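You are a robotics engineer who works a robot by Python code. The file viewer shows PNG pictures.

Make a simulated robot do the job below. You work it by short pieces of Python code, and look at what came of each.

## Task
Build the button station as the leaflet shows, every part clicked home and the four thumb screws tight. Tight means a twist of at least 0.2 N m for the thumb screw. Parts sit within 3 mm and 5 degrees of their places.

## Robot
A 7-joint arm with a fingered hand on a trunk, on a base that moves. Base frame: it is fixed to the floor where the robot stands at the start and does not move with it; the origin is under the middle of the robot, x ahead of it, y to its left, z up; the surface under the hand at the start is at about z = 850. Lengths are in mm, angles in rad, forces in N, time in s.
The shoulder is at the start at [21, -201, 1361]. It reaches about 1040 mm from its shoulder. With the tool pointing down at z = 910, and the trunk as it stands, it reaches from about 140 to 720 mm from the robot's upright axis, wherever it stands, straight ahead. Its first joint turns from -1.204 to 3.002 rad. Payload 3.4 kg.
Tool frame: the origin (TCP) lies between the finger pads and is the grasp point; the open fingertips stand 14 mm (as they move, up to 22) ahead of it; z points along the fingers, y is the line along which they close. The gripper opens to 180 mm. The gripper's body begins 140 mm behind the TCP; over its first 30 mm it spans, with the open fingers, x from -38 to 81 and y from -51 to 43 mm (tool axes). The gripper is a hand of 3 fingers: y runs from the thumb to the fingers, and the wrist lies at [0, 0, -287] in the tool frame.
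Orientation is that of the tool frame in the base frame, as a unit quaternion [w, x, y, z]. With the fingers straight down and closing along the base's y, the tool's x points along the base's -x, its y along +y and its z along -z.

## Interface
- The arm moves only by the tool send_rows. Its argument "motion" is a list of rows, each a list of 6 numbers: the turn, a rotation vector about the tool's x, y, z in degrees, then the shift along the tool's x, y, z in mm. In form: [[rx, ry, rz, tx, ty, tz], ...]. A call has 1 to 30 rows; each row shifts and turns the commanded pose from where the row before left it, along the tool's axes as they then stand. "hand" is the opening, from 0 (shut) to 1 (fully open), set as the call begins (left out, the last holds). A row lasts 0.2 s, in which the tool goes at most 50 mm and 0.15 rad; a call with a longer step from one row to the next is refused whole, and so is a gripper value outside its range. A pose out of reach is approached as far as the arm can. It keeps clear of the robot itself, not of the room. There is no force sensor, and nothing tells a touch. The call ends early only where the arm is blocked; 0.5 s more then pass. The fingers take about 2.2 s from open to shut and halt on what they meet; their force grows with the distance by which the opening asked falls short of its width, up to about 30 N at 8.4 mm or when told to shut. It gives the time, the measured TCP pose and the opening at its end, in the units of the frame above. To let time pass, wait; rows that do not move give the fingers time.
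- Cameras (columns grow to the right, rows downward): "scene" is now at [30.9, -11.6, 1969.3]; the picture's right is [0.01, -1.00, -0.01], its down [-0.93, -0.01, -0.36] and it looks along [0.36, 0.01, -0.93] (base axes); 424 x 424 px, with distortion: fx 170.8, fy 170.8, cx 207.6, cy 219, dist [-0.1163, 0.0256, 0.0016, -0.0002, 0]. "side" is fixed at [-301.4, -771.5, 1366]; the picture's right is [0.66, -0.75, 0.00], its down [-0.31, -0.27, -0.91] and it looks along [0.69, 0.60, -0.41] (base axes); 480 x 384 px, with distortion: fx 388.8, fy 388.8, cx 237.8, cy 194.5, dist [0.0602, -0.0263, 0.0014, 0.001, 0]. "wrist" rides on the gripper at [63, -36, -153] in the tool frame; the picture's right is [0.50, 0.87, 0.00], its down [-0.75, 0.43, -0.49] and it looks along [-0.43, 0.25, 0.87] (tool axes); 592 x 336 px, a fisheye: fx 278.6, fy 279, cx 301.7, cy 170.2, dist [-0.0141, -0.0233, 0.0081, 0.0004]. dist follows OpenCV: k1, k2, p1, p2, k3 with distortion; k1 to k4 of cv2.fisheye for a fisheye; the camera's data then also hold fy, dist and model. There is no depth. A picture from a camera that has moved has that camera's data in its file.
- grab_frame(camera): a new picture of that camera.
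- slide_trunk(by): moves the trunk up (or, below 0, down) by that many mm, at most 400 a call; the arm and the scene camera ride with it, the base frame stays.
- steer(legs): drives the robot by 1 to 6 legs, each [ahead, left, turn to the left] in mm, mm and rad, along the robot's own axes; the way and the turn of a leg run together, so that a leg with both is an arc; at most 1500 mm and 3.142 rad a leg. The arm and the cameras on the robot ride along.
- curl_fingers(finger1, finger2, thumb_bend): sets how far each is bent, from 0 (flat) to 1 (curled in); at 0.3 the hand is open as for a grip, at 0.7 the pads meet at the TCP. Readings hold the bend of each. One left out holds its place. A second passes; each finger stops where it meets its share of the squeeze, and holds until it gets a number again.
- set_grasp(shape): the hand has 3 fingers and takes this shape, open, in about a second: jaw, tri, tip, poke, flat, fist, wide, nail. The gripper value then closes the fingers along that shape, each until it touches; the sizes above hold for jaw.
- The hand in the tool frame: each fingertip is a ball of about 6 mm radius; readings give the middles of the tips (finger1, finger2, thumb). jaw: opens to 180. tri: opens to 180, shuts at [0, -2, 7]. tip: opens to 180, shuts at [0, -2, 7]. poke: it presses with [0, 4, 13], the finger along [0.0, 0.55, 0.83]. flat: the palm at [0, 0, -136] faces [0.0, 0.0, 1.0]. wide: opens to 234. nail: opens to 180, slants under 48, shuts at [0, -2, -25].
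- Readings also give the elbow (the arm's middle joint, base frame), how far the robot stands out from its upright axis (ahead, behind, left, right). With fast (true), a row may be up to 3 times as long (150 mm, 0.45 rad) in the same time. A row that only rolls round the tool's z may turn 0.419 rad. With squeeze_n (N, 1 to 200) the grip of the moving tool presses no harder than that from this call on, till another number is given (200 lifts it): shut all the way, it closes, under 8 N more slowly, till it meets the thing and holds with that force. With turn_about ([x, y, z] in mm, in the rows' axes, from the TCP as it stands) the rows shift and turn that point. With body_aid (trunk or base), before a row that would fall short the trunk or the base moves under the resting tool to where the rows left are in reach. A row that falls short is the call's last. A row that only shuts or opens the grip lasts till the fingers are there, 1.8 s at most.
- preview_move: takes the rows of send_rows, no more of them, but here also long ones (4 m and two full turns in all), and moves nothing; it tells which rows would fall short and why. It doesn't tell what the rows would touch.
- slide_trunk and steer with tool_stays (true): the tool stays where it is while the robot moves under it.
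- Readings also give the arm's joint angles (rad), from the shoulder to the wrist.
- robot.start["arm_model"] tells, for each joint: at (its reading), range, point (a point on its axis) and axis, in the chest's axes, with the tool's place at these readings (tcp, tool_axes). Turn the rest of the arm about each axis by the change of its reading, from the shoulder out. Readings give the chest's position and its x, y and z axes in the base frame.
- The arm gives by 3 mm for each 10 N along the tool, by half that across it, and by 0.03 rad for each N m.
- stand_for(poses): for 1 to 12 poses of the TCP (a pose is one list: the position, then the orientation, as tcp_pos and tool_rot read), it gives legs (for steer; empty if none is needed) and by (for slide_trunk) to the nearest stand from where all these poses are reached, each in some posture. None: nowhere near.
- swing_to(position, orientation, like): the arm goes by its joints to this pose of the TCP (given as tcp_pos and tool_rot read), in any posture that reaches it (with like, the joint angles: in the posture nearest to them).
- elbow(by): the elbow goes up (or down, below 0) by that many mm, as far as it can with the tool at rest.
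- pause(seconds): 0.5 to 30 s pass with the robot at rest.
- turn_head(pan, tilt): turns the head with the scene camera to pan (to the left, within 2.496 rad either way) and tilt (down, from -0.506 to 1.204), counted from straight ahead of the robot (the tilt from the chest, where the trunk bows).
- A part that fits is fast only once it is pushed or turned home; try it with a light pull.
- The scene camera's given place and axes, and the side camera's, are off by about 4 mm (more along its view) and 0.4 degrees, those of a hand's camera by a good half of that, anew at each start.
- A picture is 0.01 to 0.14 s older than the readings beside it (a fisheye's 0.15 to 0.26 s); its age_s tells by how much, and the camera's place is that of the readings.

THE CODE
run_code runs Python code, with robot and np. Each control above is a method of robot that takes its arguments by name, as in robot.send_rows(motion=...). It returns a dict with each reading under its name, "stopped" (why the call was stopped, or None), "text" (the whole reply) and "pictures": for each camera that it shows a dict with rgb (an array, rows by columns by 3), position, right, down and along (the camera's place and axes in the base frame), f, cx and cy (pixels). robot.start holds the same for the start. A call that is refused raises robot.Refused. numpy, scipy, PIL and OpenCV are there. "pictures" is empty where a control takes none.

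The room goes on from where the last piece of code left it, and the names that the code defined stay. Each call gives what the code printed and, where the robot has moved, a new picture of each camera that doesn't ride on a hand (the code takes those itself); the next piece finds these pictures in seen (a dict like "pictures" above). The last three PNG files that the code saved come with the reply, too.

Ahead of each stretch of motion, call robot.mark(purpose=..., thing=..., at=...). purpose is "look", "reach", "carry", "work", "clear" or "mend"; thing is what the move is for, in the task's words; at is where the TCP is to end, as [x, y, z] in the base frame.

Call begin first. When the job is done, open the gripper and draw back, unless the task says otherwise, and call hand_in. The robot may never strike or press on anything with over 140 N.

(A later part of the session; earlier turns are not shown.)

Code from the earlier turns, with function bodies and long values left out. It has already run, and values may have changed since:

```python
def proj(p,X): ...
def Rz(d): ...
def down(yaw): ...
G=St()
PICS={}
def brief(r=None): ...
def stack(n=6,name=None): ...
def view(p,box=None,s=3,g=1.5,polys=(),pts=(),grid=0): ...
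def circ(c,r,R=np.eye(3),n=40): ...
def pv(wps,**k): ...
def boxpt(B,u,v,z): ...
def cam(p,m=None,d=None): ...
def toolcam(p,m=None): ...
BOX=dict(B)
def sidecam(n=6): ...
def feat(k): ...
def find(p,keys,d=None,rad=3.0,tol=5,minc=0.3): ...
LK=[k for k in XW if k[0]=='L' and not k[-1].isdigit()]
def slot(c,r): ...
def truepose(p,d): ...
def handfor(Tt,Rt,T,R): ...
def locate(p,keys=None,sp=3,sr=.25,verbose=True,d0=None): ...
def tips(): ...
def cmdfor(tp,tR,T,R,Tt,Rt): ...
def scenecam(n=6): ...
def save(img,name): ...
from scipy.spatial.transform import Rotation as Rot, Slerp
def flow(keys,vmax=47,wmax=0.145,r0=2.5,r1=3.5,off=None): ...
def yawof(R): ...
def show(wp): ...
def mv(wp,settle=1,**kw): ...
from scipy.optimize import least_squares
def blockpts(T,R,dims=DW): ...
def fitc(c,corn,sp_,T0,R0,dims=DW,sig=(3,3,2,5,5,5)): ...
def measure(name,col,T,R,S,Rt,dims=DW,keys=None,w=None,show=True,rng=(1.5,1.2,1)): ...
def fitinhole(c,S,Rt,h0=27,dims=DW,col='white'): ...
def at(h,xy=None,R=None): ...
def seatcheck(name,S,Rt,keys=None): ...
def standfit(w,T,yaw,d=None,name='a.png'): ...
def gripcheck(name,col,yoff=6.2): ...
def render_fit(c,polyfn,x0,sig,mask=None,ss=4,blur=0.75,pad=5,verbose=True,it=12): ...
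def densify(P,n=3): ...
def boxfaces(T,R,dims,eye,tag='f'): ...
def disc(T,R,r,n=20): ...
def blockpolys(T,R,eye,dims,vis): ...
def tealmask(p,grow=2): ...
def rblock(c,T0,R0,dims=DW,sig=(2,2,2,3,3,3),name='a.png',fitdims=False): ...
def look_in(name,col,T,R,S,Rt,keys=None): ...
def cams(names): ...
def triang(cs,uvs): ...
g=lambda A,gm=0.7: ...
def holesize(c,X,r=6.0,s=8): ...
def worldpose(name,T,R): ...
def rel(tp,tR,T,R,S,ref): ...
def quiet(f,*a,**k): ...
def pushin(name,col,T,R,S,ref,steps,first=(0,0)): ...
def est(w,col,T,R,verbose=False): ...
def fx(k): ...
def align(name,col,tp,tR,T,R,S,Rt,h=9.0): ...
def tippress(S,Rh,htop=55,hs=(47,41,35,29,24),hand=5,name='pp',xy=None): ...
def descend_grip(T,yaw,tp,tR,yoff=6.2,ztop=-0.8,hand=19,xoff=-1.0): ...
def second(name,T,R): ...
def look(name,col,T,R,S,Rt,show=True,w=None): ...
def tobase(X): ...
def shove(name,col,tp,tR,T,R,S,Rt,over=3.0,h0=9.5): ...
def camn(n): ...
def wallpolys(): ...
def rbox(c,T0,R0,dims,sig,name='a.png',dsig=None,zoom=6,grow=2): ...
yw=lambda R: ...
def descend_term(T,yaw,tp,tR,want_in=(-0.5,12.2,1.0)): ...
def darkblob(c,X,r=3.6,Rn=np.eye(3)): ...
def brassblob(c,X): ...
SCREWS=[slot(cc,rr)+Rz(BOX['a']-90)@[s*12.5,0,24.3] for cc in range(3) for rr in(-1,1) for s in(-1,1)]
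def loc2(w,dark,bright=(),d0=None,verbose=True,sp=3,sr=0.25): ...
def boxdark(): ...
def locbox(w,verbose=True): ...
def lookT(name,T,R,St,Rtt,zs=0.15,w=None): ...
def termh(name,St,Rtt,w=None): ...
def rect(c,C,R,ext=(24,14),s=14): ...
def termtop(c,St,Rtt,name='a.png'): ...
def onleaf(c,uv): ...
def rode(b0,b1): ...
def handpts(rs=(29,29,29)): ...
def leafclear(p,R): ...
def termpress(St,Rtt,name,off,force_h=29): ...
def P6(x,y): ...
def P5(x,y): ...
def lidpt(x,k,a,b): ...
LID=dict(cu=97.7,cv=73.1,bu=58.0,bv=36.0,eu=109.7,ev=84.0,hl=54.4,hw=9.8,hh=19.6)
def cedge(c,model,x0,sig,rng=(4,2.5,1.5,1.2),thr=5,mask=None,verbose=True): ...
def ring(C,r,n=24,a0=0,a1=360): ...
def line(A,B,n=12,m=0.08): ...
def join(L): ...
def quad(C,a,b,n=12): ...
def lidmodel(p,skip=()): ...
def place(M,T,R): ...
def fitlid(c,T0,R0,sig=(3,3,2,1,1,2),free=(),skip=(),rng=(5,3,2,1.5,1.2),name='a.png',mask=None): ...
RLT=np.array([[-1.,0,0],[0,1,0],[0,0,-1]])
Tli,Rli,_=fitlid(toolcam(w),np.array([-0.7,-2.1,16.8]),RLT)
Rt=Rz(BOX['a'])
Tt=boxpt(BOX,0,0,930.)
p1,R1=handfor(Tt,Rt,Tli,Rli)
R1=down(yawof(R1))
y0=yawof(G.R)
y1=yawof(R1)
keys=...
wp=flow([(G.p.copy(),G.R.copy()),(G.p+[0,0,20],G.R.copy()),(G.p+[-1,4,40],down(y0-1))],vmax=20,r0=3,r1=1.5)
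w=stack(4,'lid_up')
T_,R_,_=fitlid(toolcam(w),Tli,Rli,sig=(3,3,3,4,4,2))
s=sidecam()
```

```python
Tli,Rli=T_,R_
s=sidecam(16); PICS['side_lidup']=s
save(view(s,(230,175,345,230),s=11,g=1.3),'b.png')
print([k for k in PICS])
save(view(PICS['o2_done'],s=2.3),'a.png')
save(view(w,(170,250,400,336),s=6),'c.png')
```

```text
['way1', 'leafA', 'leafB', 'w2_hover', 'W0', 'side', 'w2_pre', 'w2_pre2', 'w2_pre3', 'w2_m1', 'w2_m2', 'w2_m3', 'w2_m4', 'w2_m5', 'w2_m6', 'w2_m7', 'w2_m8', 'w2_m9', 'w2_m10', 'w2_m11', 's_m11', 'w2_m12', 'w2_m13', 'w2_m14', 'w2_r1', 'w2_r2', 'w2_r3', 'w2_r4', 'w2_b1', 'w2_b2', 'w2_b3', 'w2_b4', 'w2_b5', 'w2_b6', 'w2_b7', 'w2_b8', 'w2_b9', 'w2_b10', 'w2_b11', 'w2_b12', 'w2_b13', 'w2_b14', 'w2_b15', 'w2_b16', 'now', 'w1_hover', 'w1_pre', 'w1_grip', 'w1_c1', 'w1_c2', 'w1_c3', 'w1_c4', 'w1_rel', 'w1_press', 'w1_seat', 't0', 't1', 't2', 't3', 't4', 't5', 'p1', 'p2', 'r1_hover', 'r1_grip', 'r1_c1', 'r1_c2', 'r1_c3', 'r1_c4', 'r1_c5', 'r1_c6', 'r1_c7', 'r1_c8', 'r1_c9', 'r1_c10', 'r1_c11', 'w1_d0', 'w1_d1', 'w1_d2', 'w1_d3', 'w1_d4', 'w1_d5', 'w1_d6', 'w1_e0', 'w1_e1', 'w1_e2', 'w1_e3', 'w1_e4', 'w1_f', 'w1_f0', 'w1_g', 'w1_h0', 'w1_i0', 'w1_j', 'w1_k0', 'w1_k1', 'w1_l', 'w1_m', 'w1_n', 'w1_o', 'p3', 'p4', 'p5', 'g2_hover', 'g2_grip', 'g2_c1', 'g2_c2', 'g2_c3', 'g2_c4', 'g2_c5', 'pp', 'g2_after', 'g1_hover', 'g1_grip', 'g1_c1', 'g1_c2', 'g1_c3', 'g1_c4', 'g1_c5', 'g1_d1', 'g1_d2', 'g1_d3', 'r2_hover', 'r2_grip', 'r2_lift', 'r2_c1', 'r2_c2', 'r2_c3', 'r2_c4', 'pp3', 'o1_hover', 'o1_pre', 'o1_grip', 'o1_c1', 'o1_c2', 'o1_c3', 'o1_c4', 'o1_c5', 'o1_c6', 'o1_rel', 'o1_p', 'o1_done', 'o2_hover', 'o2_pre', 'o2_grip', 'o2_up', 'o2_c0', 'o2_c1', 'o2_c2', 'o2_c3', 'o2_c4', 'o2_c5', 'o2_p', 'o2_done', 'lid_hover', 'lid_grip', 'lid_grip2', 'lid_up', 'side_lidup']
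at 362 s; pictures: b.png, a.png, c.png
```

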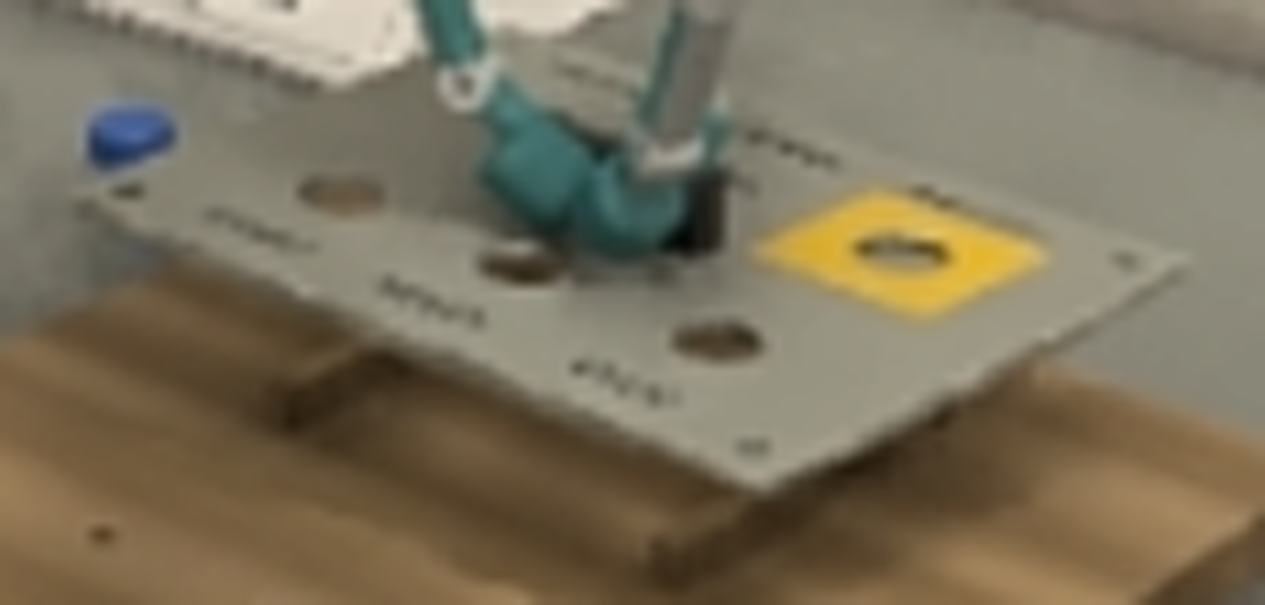

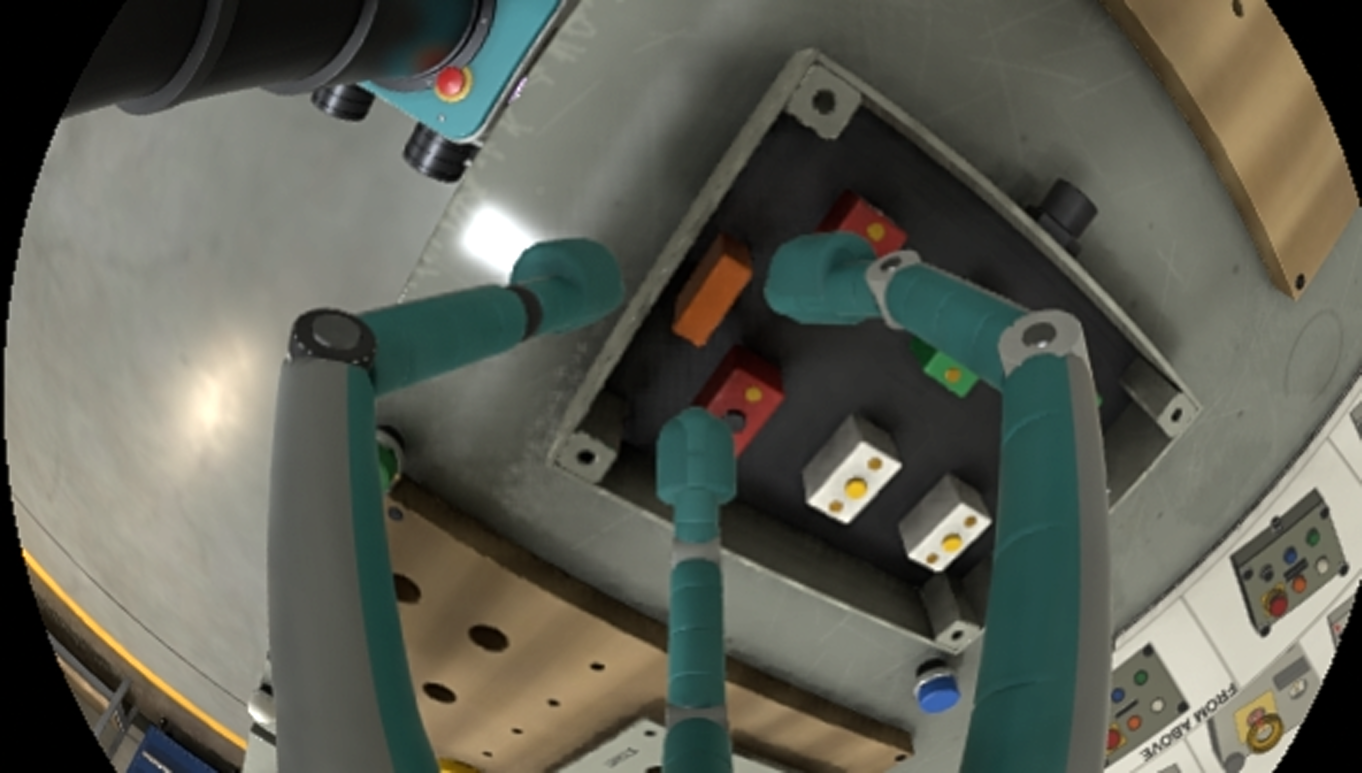

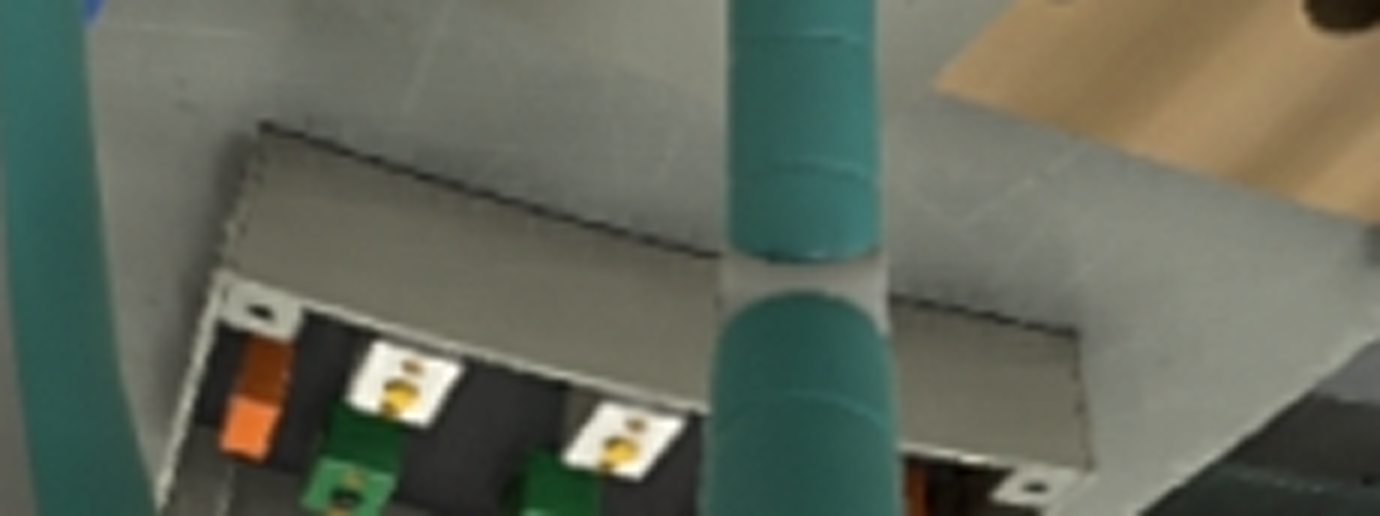

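```python
Tt=boxpt(BOX,0,0,928.)
p1,R1=handfor(Tt,Rt,Tli,Rli); R1=down(yawof(R1)); y0=yawof(G.R); y1=yawof(R1); p1=p1-[-0.5,0,2]; print(p1,y1)
keys=[(G.p.copy(),G.R.copy()),(np.array([495,-190,962.]),down(y0-12)),(np.array([420,45,966.]),down(y1+10)),(p1+[0,0,8],R1),(p1,R1)]
wp=flow(keys,vmax=36,wmax=0.12,r0=2.5,r1=4); print(len(wp))
mv(wp,settle=1); tips()
w=stack(6,'lid_c1')
T_,R_,_=fitlid(toolcam(w),Tli,Rli,sig=(3,3,3,4,4,2)); print(T_, Rot.from_matrix(RLT.T@R_).as_rotvec(degrees=True))
s=sidecam(); PICS['side_lidc1']=s; save(view(s,(110,140,240,235),s=9),'b.png')
save(view(w,s=2.4),'c.png')
```

```text
[398.5  103.79 942.18] 5.479312434652968
16
t 366.6 stop None tcp [396.5 106.2 943.4] err [-2.    2.41  1.22] rot err deg [0.11 0.01 0.14] w 14.3 q [ 1.14  0.31 -1.63  1.86  1.12 -1.51 -0.09]
t 366.6 w 14.3 tips [[3.6, 3.8, 5.6], [-6.8, 2.7, 4.4], [-0.2, -15.3, 7.3]]
cedge [-0.51 -0.7   0.12 -0.24  0.21 -3.08] sd [0.06 0.06 0.11 0.15 0.08 0.05] n 160 / 320 med 0.22
[-2.08 -5.37 16.32] [ 0.03  0.04 -4.51]
at 367 s; pictures: scene, side, a.png, b.png, c.png
```

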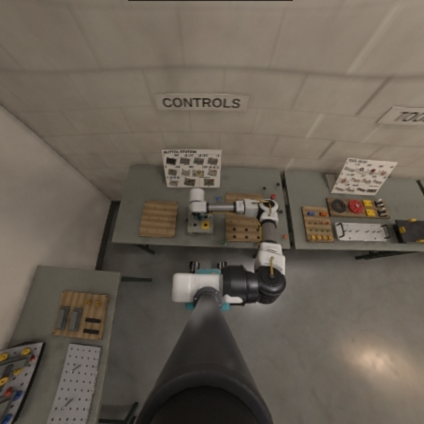

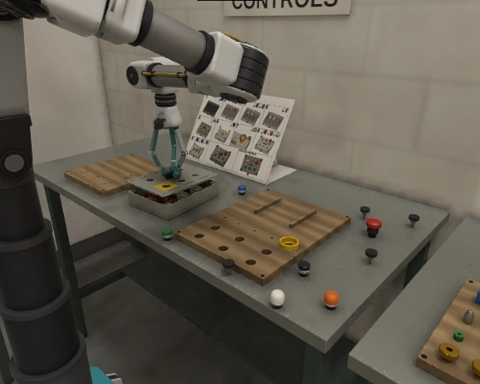

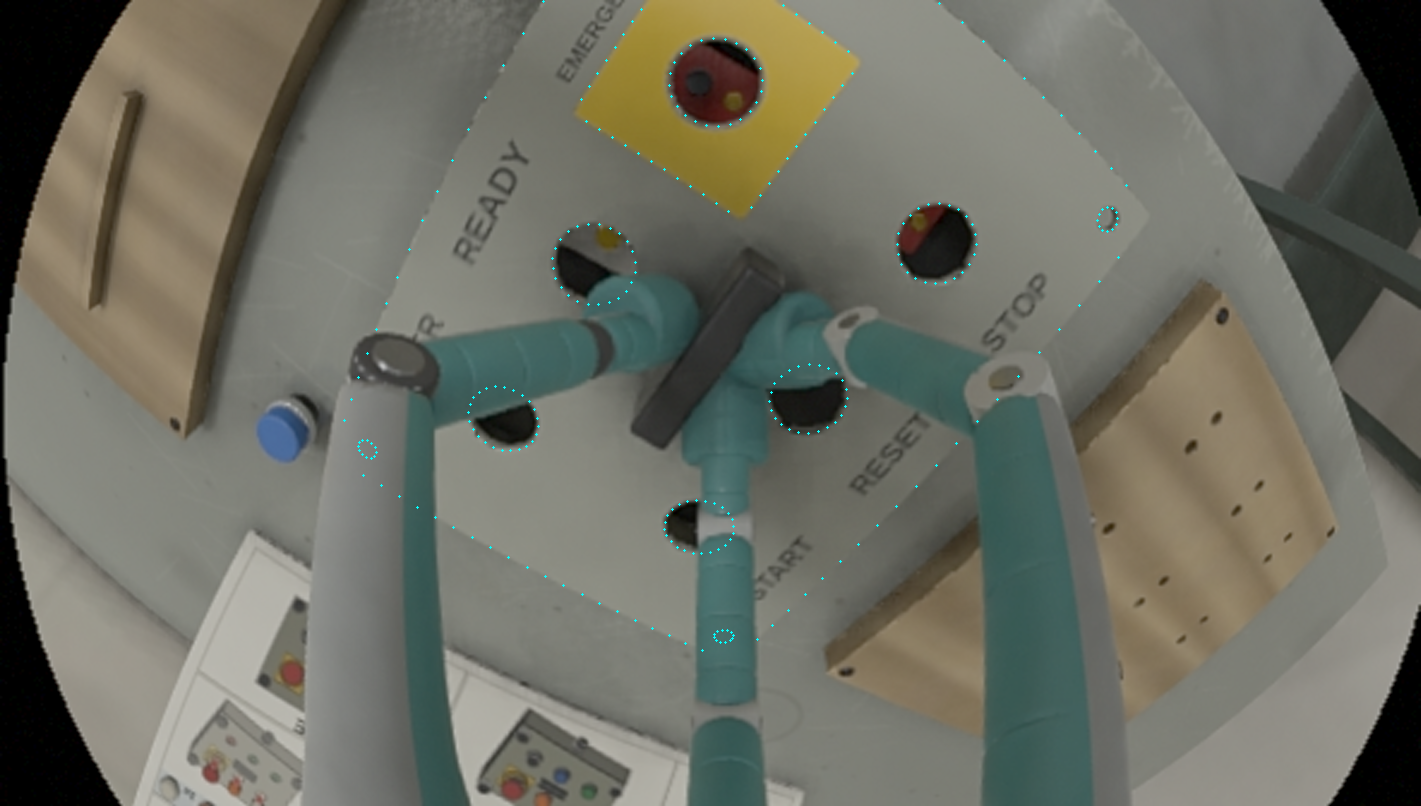

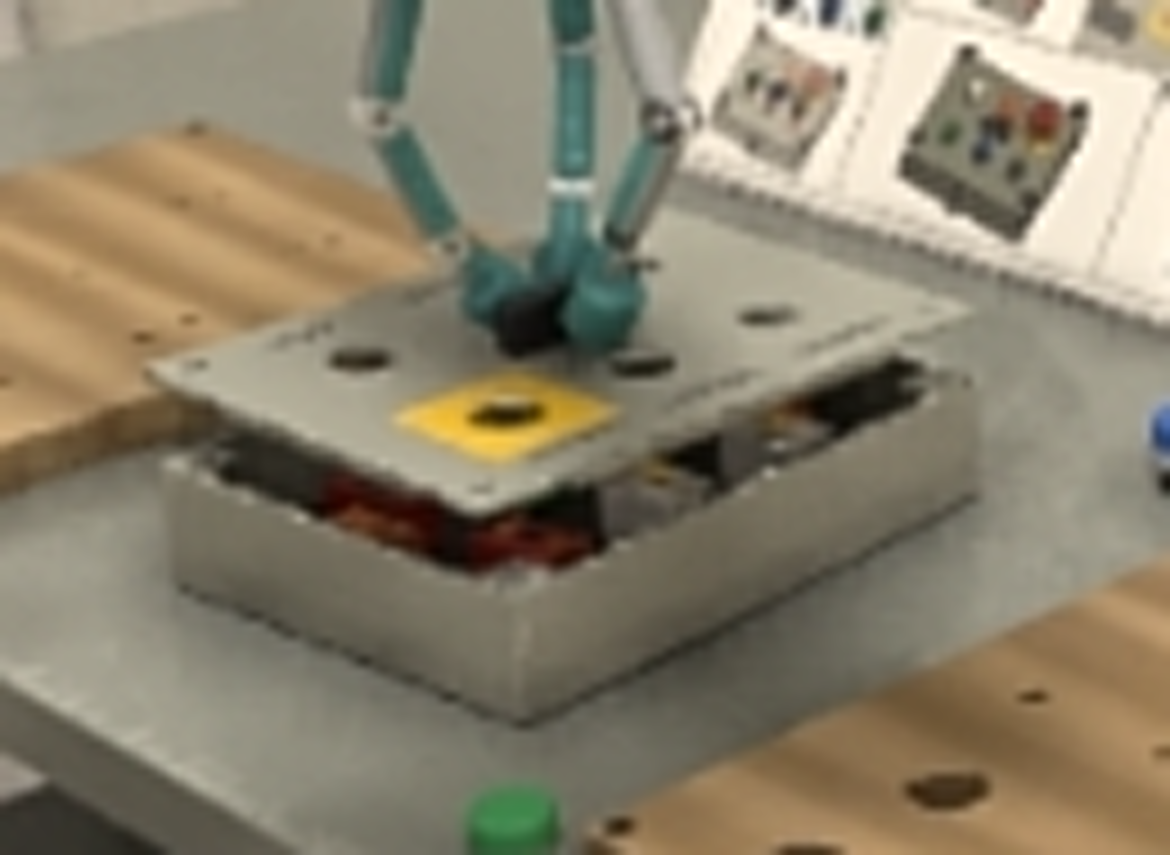

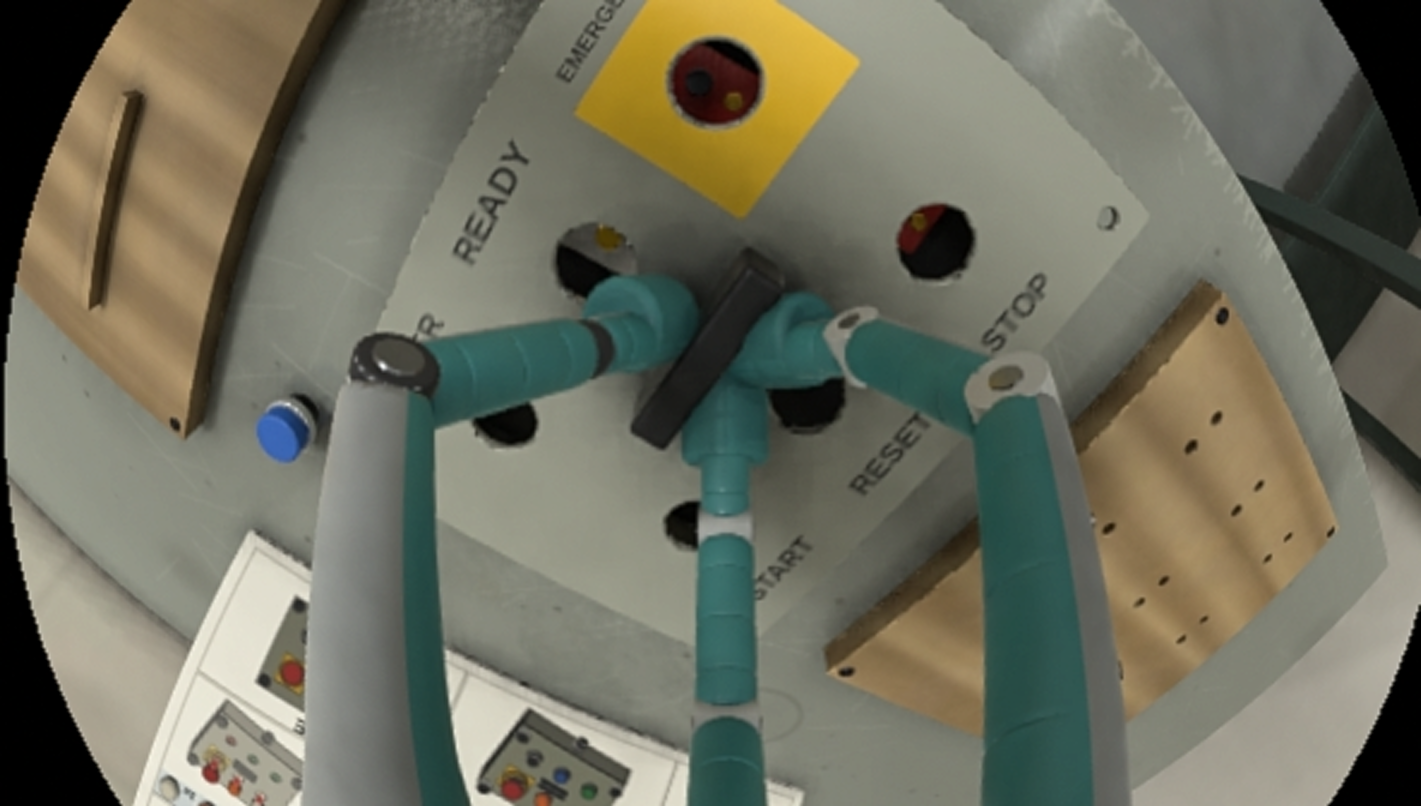

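```python
d=locate(w,keys=LK)
for k in LK: print(k,feat(k).round(1))
c=cam(w,None,d)
polys=[circ(X,2.2) for X in SCREWS]+[circ(feat(k),3) for k in LK]
save(view(c,(200,0,592,260),s=3.6,polys=polys),'a.png')
tp,tR=truepose(w,d); print(tp,tp-G.p); Tw=tp+tR@T_; Rw=tR@R_; print(Tw,yw(Rw),Rot.from_matrix(Rw).as_euler('xyz',degrees=True))
```

```text
loc d [-0.72  0.23  1.38 -0.15  0.08 -0.04] sd [0.89 1.08 1.57 0.18 0.22 0.15] n 7 med 0.11 []
La [304.3 337.5 871.9]
Lb [324.4 337.2 871.8]
Lc [325.9 412.2 871.8]
Ld [385.6 411.  871.8]
Le [405.5 410.5 871.8]
Lf [387.1 485.6 871.8]
Lg [406.8 485.4 871.8]
Lh [476.3 449.2 871.8]
Li [496.  448.3 871.8]
Lj [494.7 368.9 871.8]
[396.43 106.04 945.27] [-2.07  2.25  3.09]
[399.02 100.9  928.95] 1.0651752785673392 [0.03 0.05 1.07]
at 367 s; pictures: a.png
```

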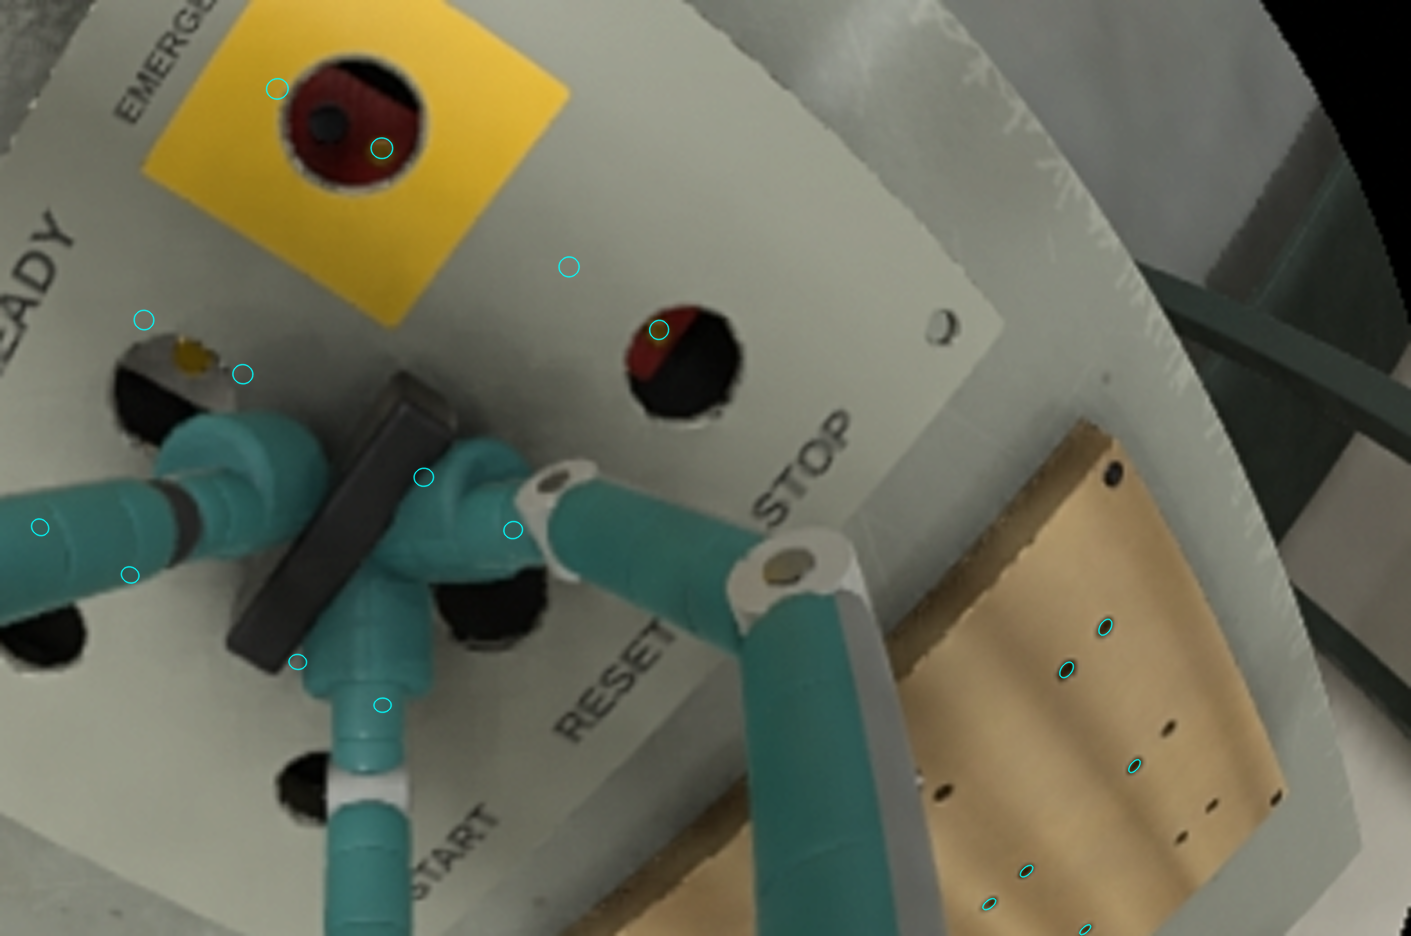

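```python
def locl(w,bright,verbose=True,d0=None):
    d=locate(w,keys=LK,verbose=False) if d0 is None else d0
    dp=np.array([-0.5,-0.5,2,0.1,0,-0.2])
    for it in range(2):
        ob=find(w,LK,d=d,tol=2,rad=3.8); O=[(feat(k),u,0.2) for k,u in ob.items()]
        c=cam(w,None,d)
        for X in bright:
            u=brassblob(c,X)
            if u is not None: O.append((X,u,0.3))
        f=lambda x:np.r_[np.concatenate([(proj(cam(w,None,x),X)[0]-u)/s for X,u,s in O]),(x[:3]-dp[:3])/3,(x[3:5]-dp[3:5])/0.25,(x[5]-dp[5])/0.6]
        s=least_squares(f,d,loss='soft_l1'); d=s.x
    if verbose: print('locl',d.round(2),'sd',np.sqrt(np.diag(np.linalg.inv(s.jac.T@s.jac))).round(2),'res',[round(float(np.linalg.norm(proj(cam(w,None,d),X)[0]-u)),1) for X,u,_ in O])
    return d
d=locl(w,[SCREWS[0],SCREWS[2]])
tp,tR=truepose(w,d); Tw=tp+tR@T_; Rw=tR@R_; print(Tw,Rot.from_matrix(Rw).as_euler('xyz',degrees=True))
Tli,Rli=T_,R_
p1,R1=cmdfor(tp,tR,Tli,Rli,boxpt(BOX,0,0,914.),Rt); R1=down(yawof(R1)); print(p1,yawof(R1))
wp=flow([(G.p.copy(),G.R.copy()),((G.p*0.25+p1*0.75)*[1,1,0]+[0,0,G.p[2]-6],down(0.75*yawof(R1)+0.25*yawof(G.R))),(p1,R1)],vmax=7,wmax=0.025,r0=1.5,r1=2); show(wp)
mv(wp); tips()
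w=stack(6,'lid_c2')
T_,R_,_=fitlid(toolcam(w),Tli,Rli,sig=(3,3,3,4,4,2)); print(T_, Rot.from_matrix(RLT.T@R_).as_rotvec(degrees=True))
d=locl(w,[SCREWS[0],SCREWS[2]])
tp,tR=truepose(w,d); Tw=tp+tR@T_; Rw=tR@R_; print(tp-G.p,Tw,Rot.from_matrix(Rw).as_euler('xyz',degrees=True))
s=sidecam(); PICS['side_lidc2']=s; save(view(s,(110,140,240,235),s=9),'b.png')
c=cam(w,None,d); save(view(c,(200,0,592,260),s=3.6,polys=[circ(X,2.2) for X in SCREWS]+[circ(boxpt(BOX,i*97.7,j*73.1,898),2.5) for i in(-1,1) for j in(-1,1)]),'c.png')
```

```text
locl [-1.46 -0.08  1.66 -0.17  0.03 -0.17] sd [0.28 0.2  0.9  0.14 0.19 0.04] res [0.1, 0.1, 0.0, 0.3, 0.4, 0.1, 0.3, 0.1, 0.1]
[398.27 100.57 929.23] [0.02 0.   0.94]
[399.92 102.29 926.95] 8.592298243262064
[399. 104. 942.] 5.9 0.0
[399. 103. 939.] 7.1 0.0
[400. 102. 933.] 8.2 0.0
[400. 102. 929.] 8.6 0.0
[400. 102. 927.] 8.6 0.0
t 367.9 stop None tcp [397.1 104.1 927.3] err [-2.82  1.81  0.35] rot err deg [-0.02  0.23  0.01] w 14.3 q [ 1.13  0.31 -1.65  1.83  1.11 -1.49 -0.16]
t 367.9 w 14.3 tips [[3.6, 3.8, 5.6], [-6.8, 2.7, 4.4], [-0.2, -15.3, 7.3]]
cedge [-0.01  0.04  0.07  0.08  0.01 -0.16] sd [0.05 0.06 0.11 0.13 0.07 0.05] n 163 / 320 med 0.2
[-2.09 -5.34 16.39] [ 0.1   0.05 -4.68]
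locl [ 1.72 -3.68  9.59 -0.83  0.08 -0.09] sd [0.53 0.52 1.59 0.23 0.22 0.08] res [0.3, 0.2, 0.1, 0.2, 0.2, 0.1, 0.1, 2.5, 2.2]
[-1.48 -2.09 10.25] [401.19  95.03 920.85] [-0.58  0.47  3.79]
at 368 s; pictures: scene, side, a.png, b.png, c.png
```

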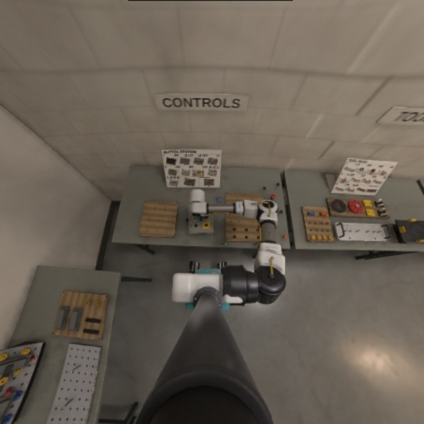

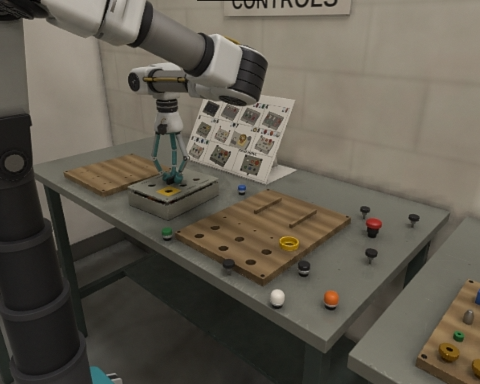

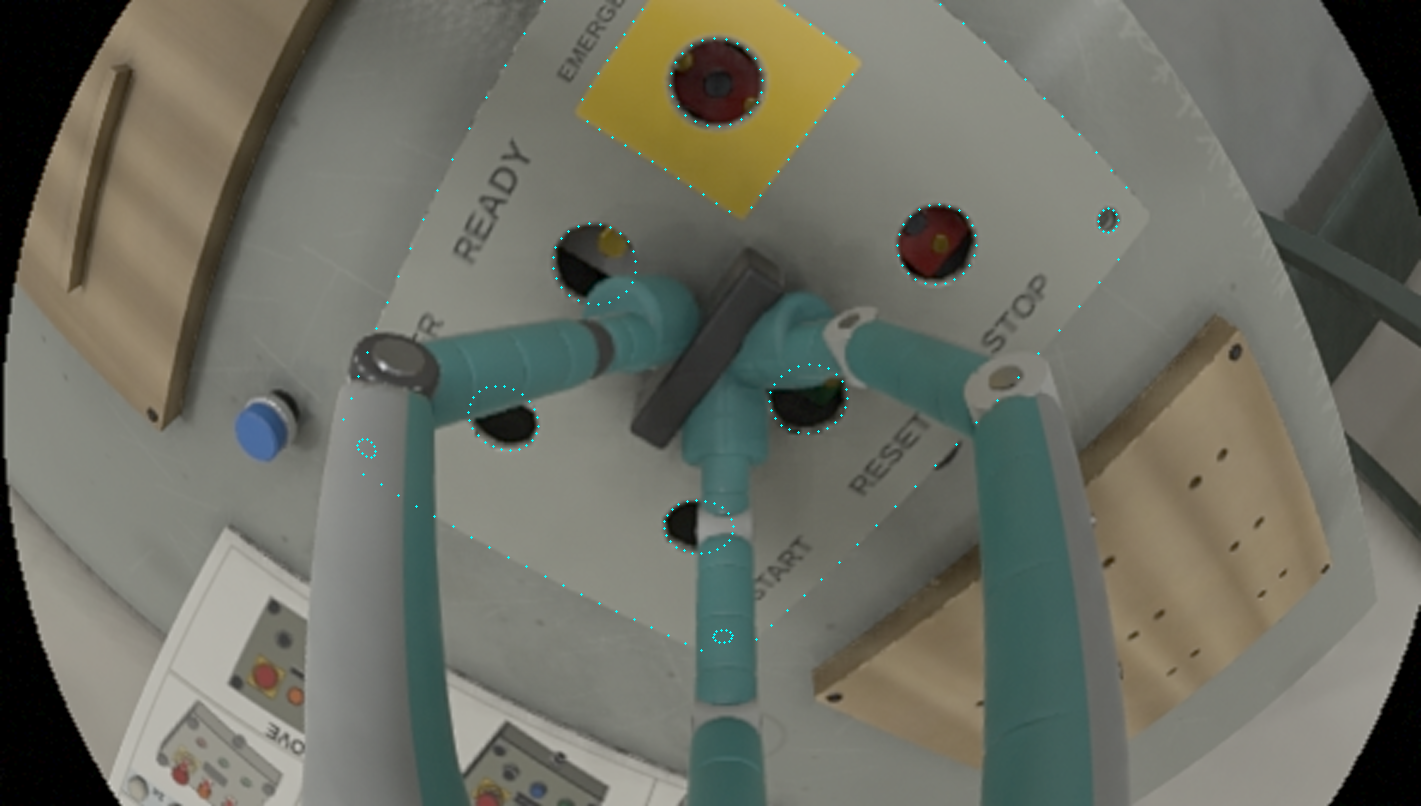

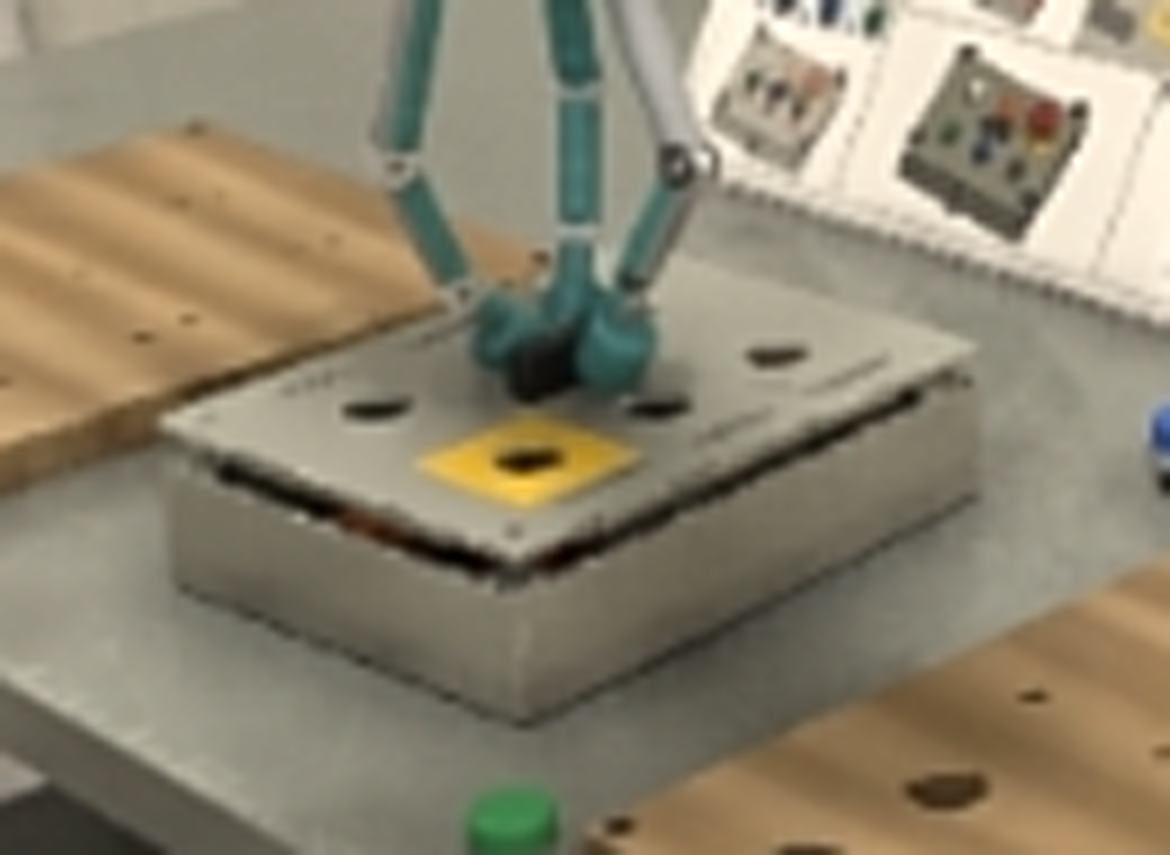

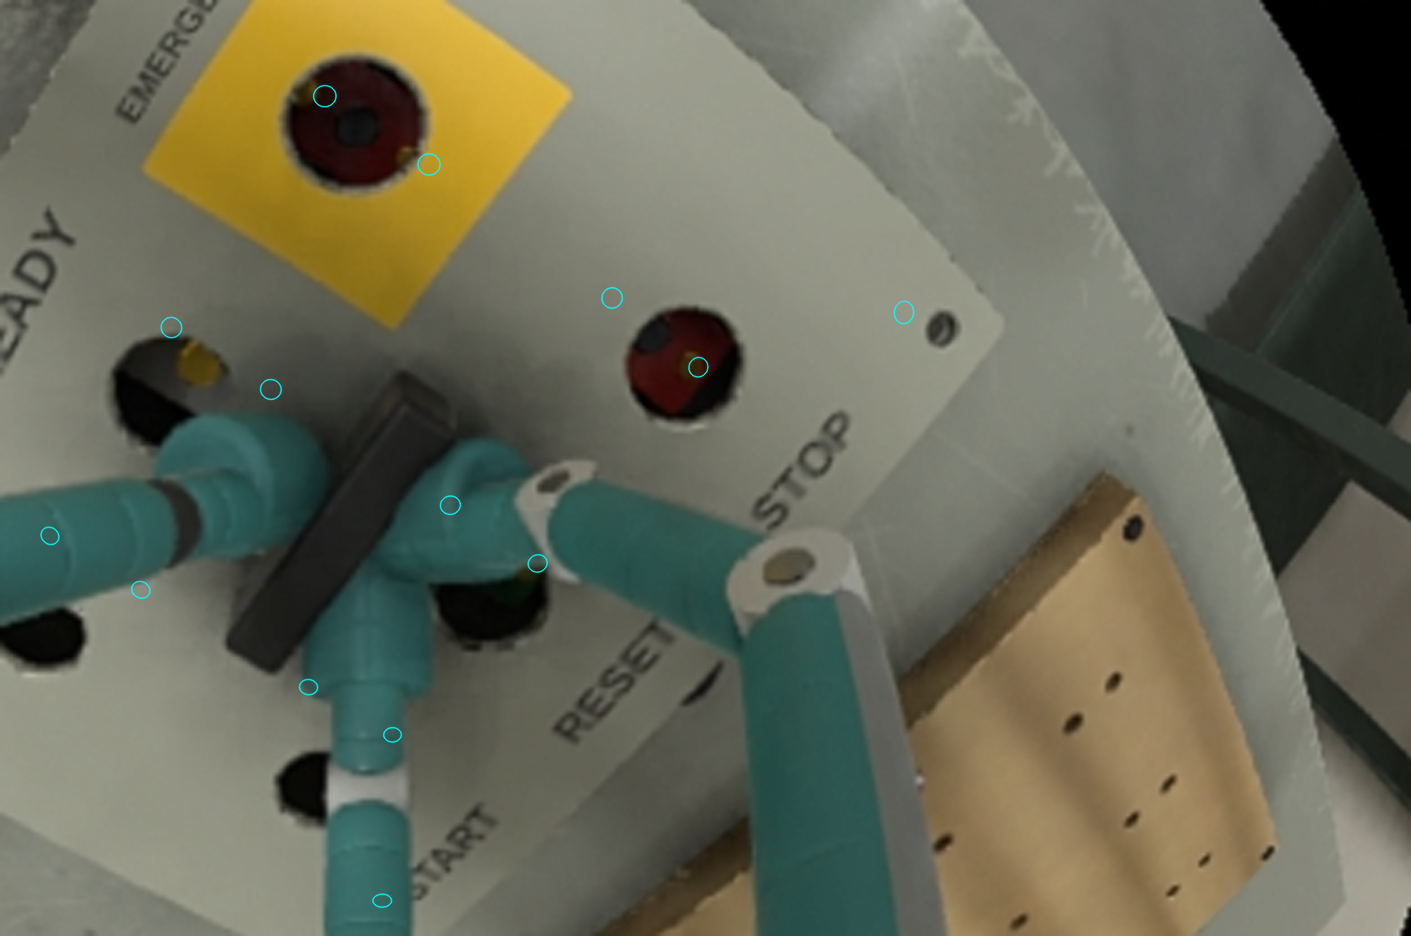

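```python
d=locl(w,[SCREWS[2]])
tp,tR=truepose(w,d); Tw=tp+tR@T_; Rw=tR@R_; print(tp-G.p,Tw,Rot.from_matrix(Rw).as_euler('xyz',degrees=True))
c=cam(w,None,d); print(c['position'])
pl=[circ(X,2.2) for X in SCREWS]+[circ(boxpt(BOX,i*97.7,j*73.1,898),2.5) for i in(-1,1) for j in(-1,1)]+[circ(np.r_[slot(i,j)[:2],890],3.5) for i in range(3) for j in (-1,1)]
save(view(c,(220,0,490,130),s=5.2,g=2,polys=pl),'c.png')
s=PICS['side_lidc2']
M=place(lidmodel(LID),Tw,Rw)[0]
def rectpoly(T,R,a,b): return np.array([T+R@np.array([i*a,j*b,0]) for i,j in((-1,-1),(1,-1),(1,1),(-1,1),(-1,-1))])
save(view(s,(120,160,230,225),s=12,polys=[rectpoly(Tw,Rw,109.4,84.5),(rectpoly(boxpt(BOX,0,0,898),Rt,109.4,84.5),(255,0,255)),(rectpoly(boxpt(BOX,0,0,852.4),Rt,109.4,84.5),(255,0,255))]),'b.png')
```

```text
locl [ 0.53 -0.56  3.66 -0.2   0.08 -0.35] sd [0.3  0.47 1.47 0.2  0.19 0.06] res [0.1, 0.1, 0.2, 0.1, 0.3, 0.2, 0.0, 0.0]
[-2.67  1.04  4.32] [399.97  98.33 914.87] [0.05 0.43 3.55]
[ 341.45   58.44 1084.79]
at 368 s; pictures: c.png, b.png
```

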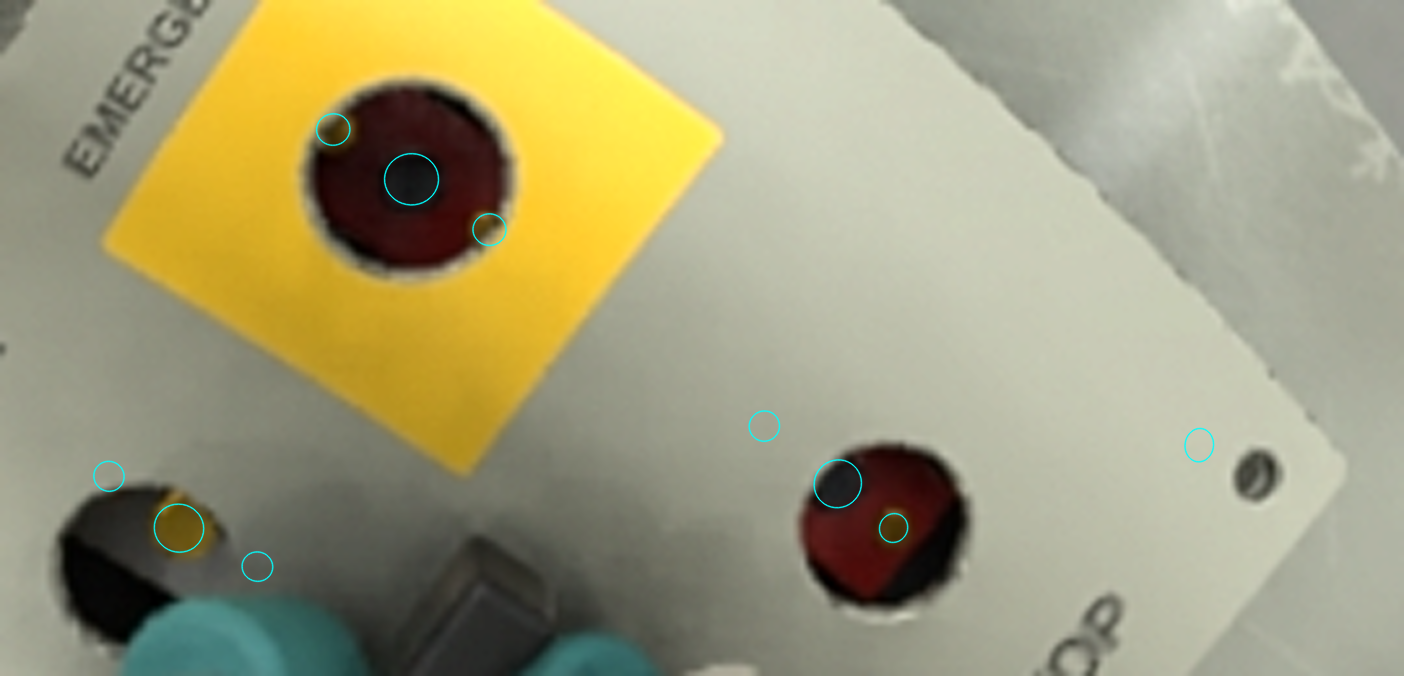

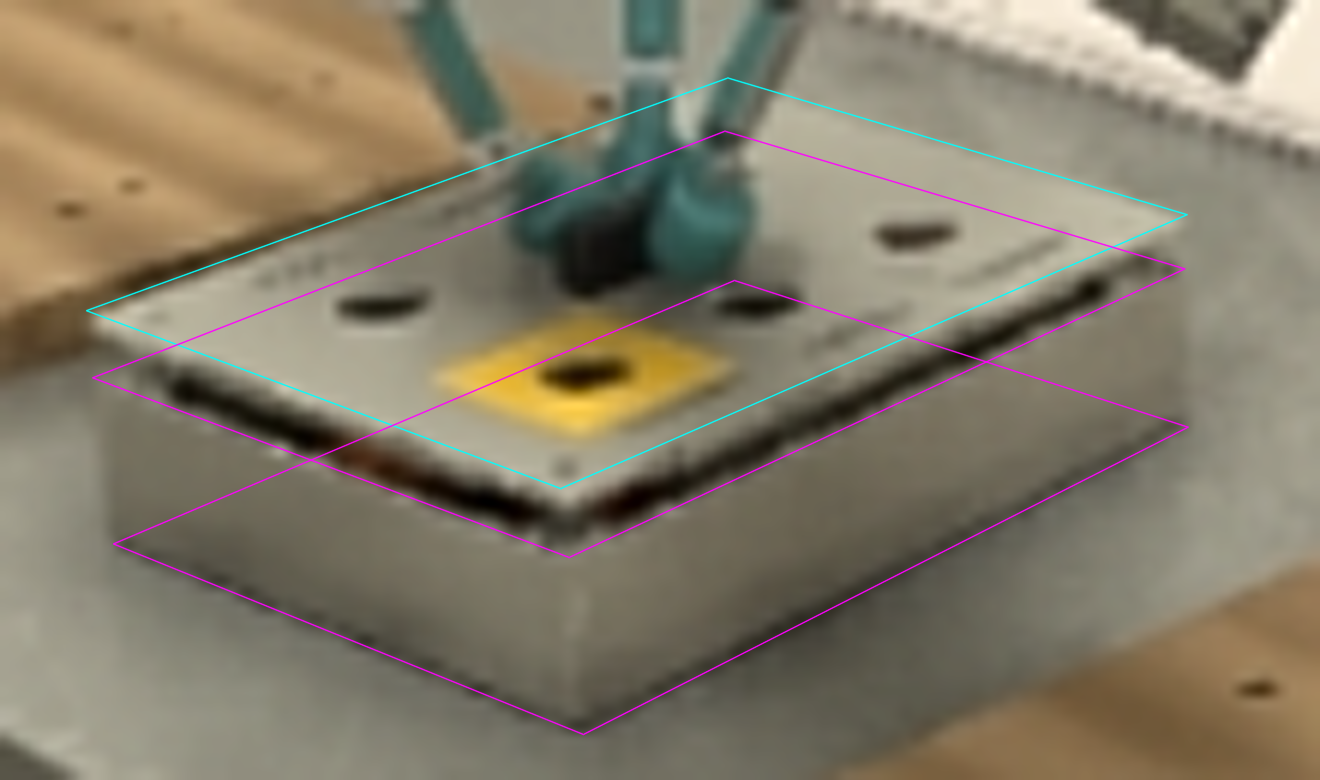

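```python
Tli,Rli=T_,R_
R1=down(yawof(G.R)+0.35); xy=G.p[:2]+[0.0,0.6]
wp=[(np.r_[xy,z],R1) for z in (925,922,919,916.5,914.5)]
mv(wp); tips()
def lidlook(name,br=(2,)):
    global w,T_,R_,d,tp,tR,Tw,Rw
    w=stack(6,name)
    T_,R_,_=fitlid(toolcam(w),Tli,Rli,sig=(3,3,3,4,4,2)); print(T_, Rot.from_matrix(RLT.T@R_).as_rotvec(degrees=True))
    d=locl(w,[SCREWS[i] for i in br])
    tp,tR=truepose(w,d); Tw=tp+tR@T_; Rw=tR@R_; print('pic-cmd',tp-G.p,'lid',Tw,Rot.from_matrix(Rw).as_euler('xyz',degrees=True))
    s=sidecam(); PICS['side_'+name]=s; save(view(s,(120,160,230,225),s=12),'b.png')
    c=cam(w,None,d); save(view(c,(220,0,490,130),s=5.2,g=2,polys=pl),'c.png')
lidlook('lid_c3')
```

```text
t 369.4 stop None tcp [398.6 105.8 916.8] err [-1.32  2.91  2.3 ] rot err deg [ 0.1   0.24 -0.22] w 13.9 q [ 1.13  0.3  -1.67  1.82  1.1  -1.46 -0.16]
t 369.4 w 13.9 tips [[2.4, 4.1, 5.0], [-6.8, 2.7, 4.4], [-0.5, -12.7, 5.7]]
cedge [-0.18 -0.24  0.03 -0.3  -0.33  0.29] sd [0.05 0.05 0.12 0.14 0.07 0.04] n 168 / 320 med 0.21
[-2.27 -5.58 16.42] [-0.21 -0.27 -4.38]
locl [-0.47 -0.62  0.03 -0.31  0.09 -0.26] sd [0.27 0.53 1.49 0.21 0.19 0.06] res [0.1, 0.2, 0.1, 0.2, 0.2, 0.2, 0.1, 0.1]
pic-cmd [-2.88  1.31  4.27] lid [400.05  99.01 902.35] [-0.19 -0.09  4.07]
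at 369 s; pictures: scene, side, a.png, b.png, c.png
```

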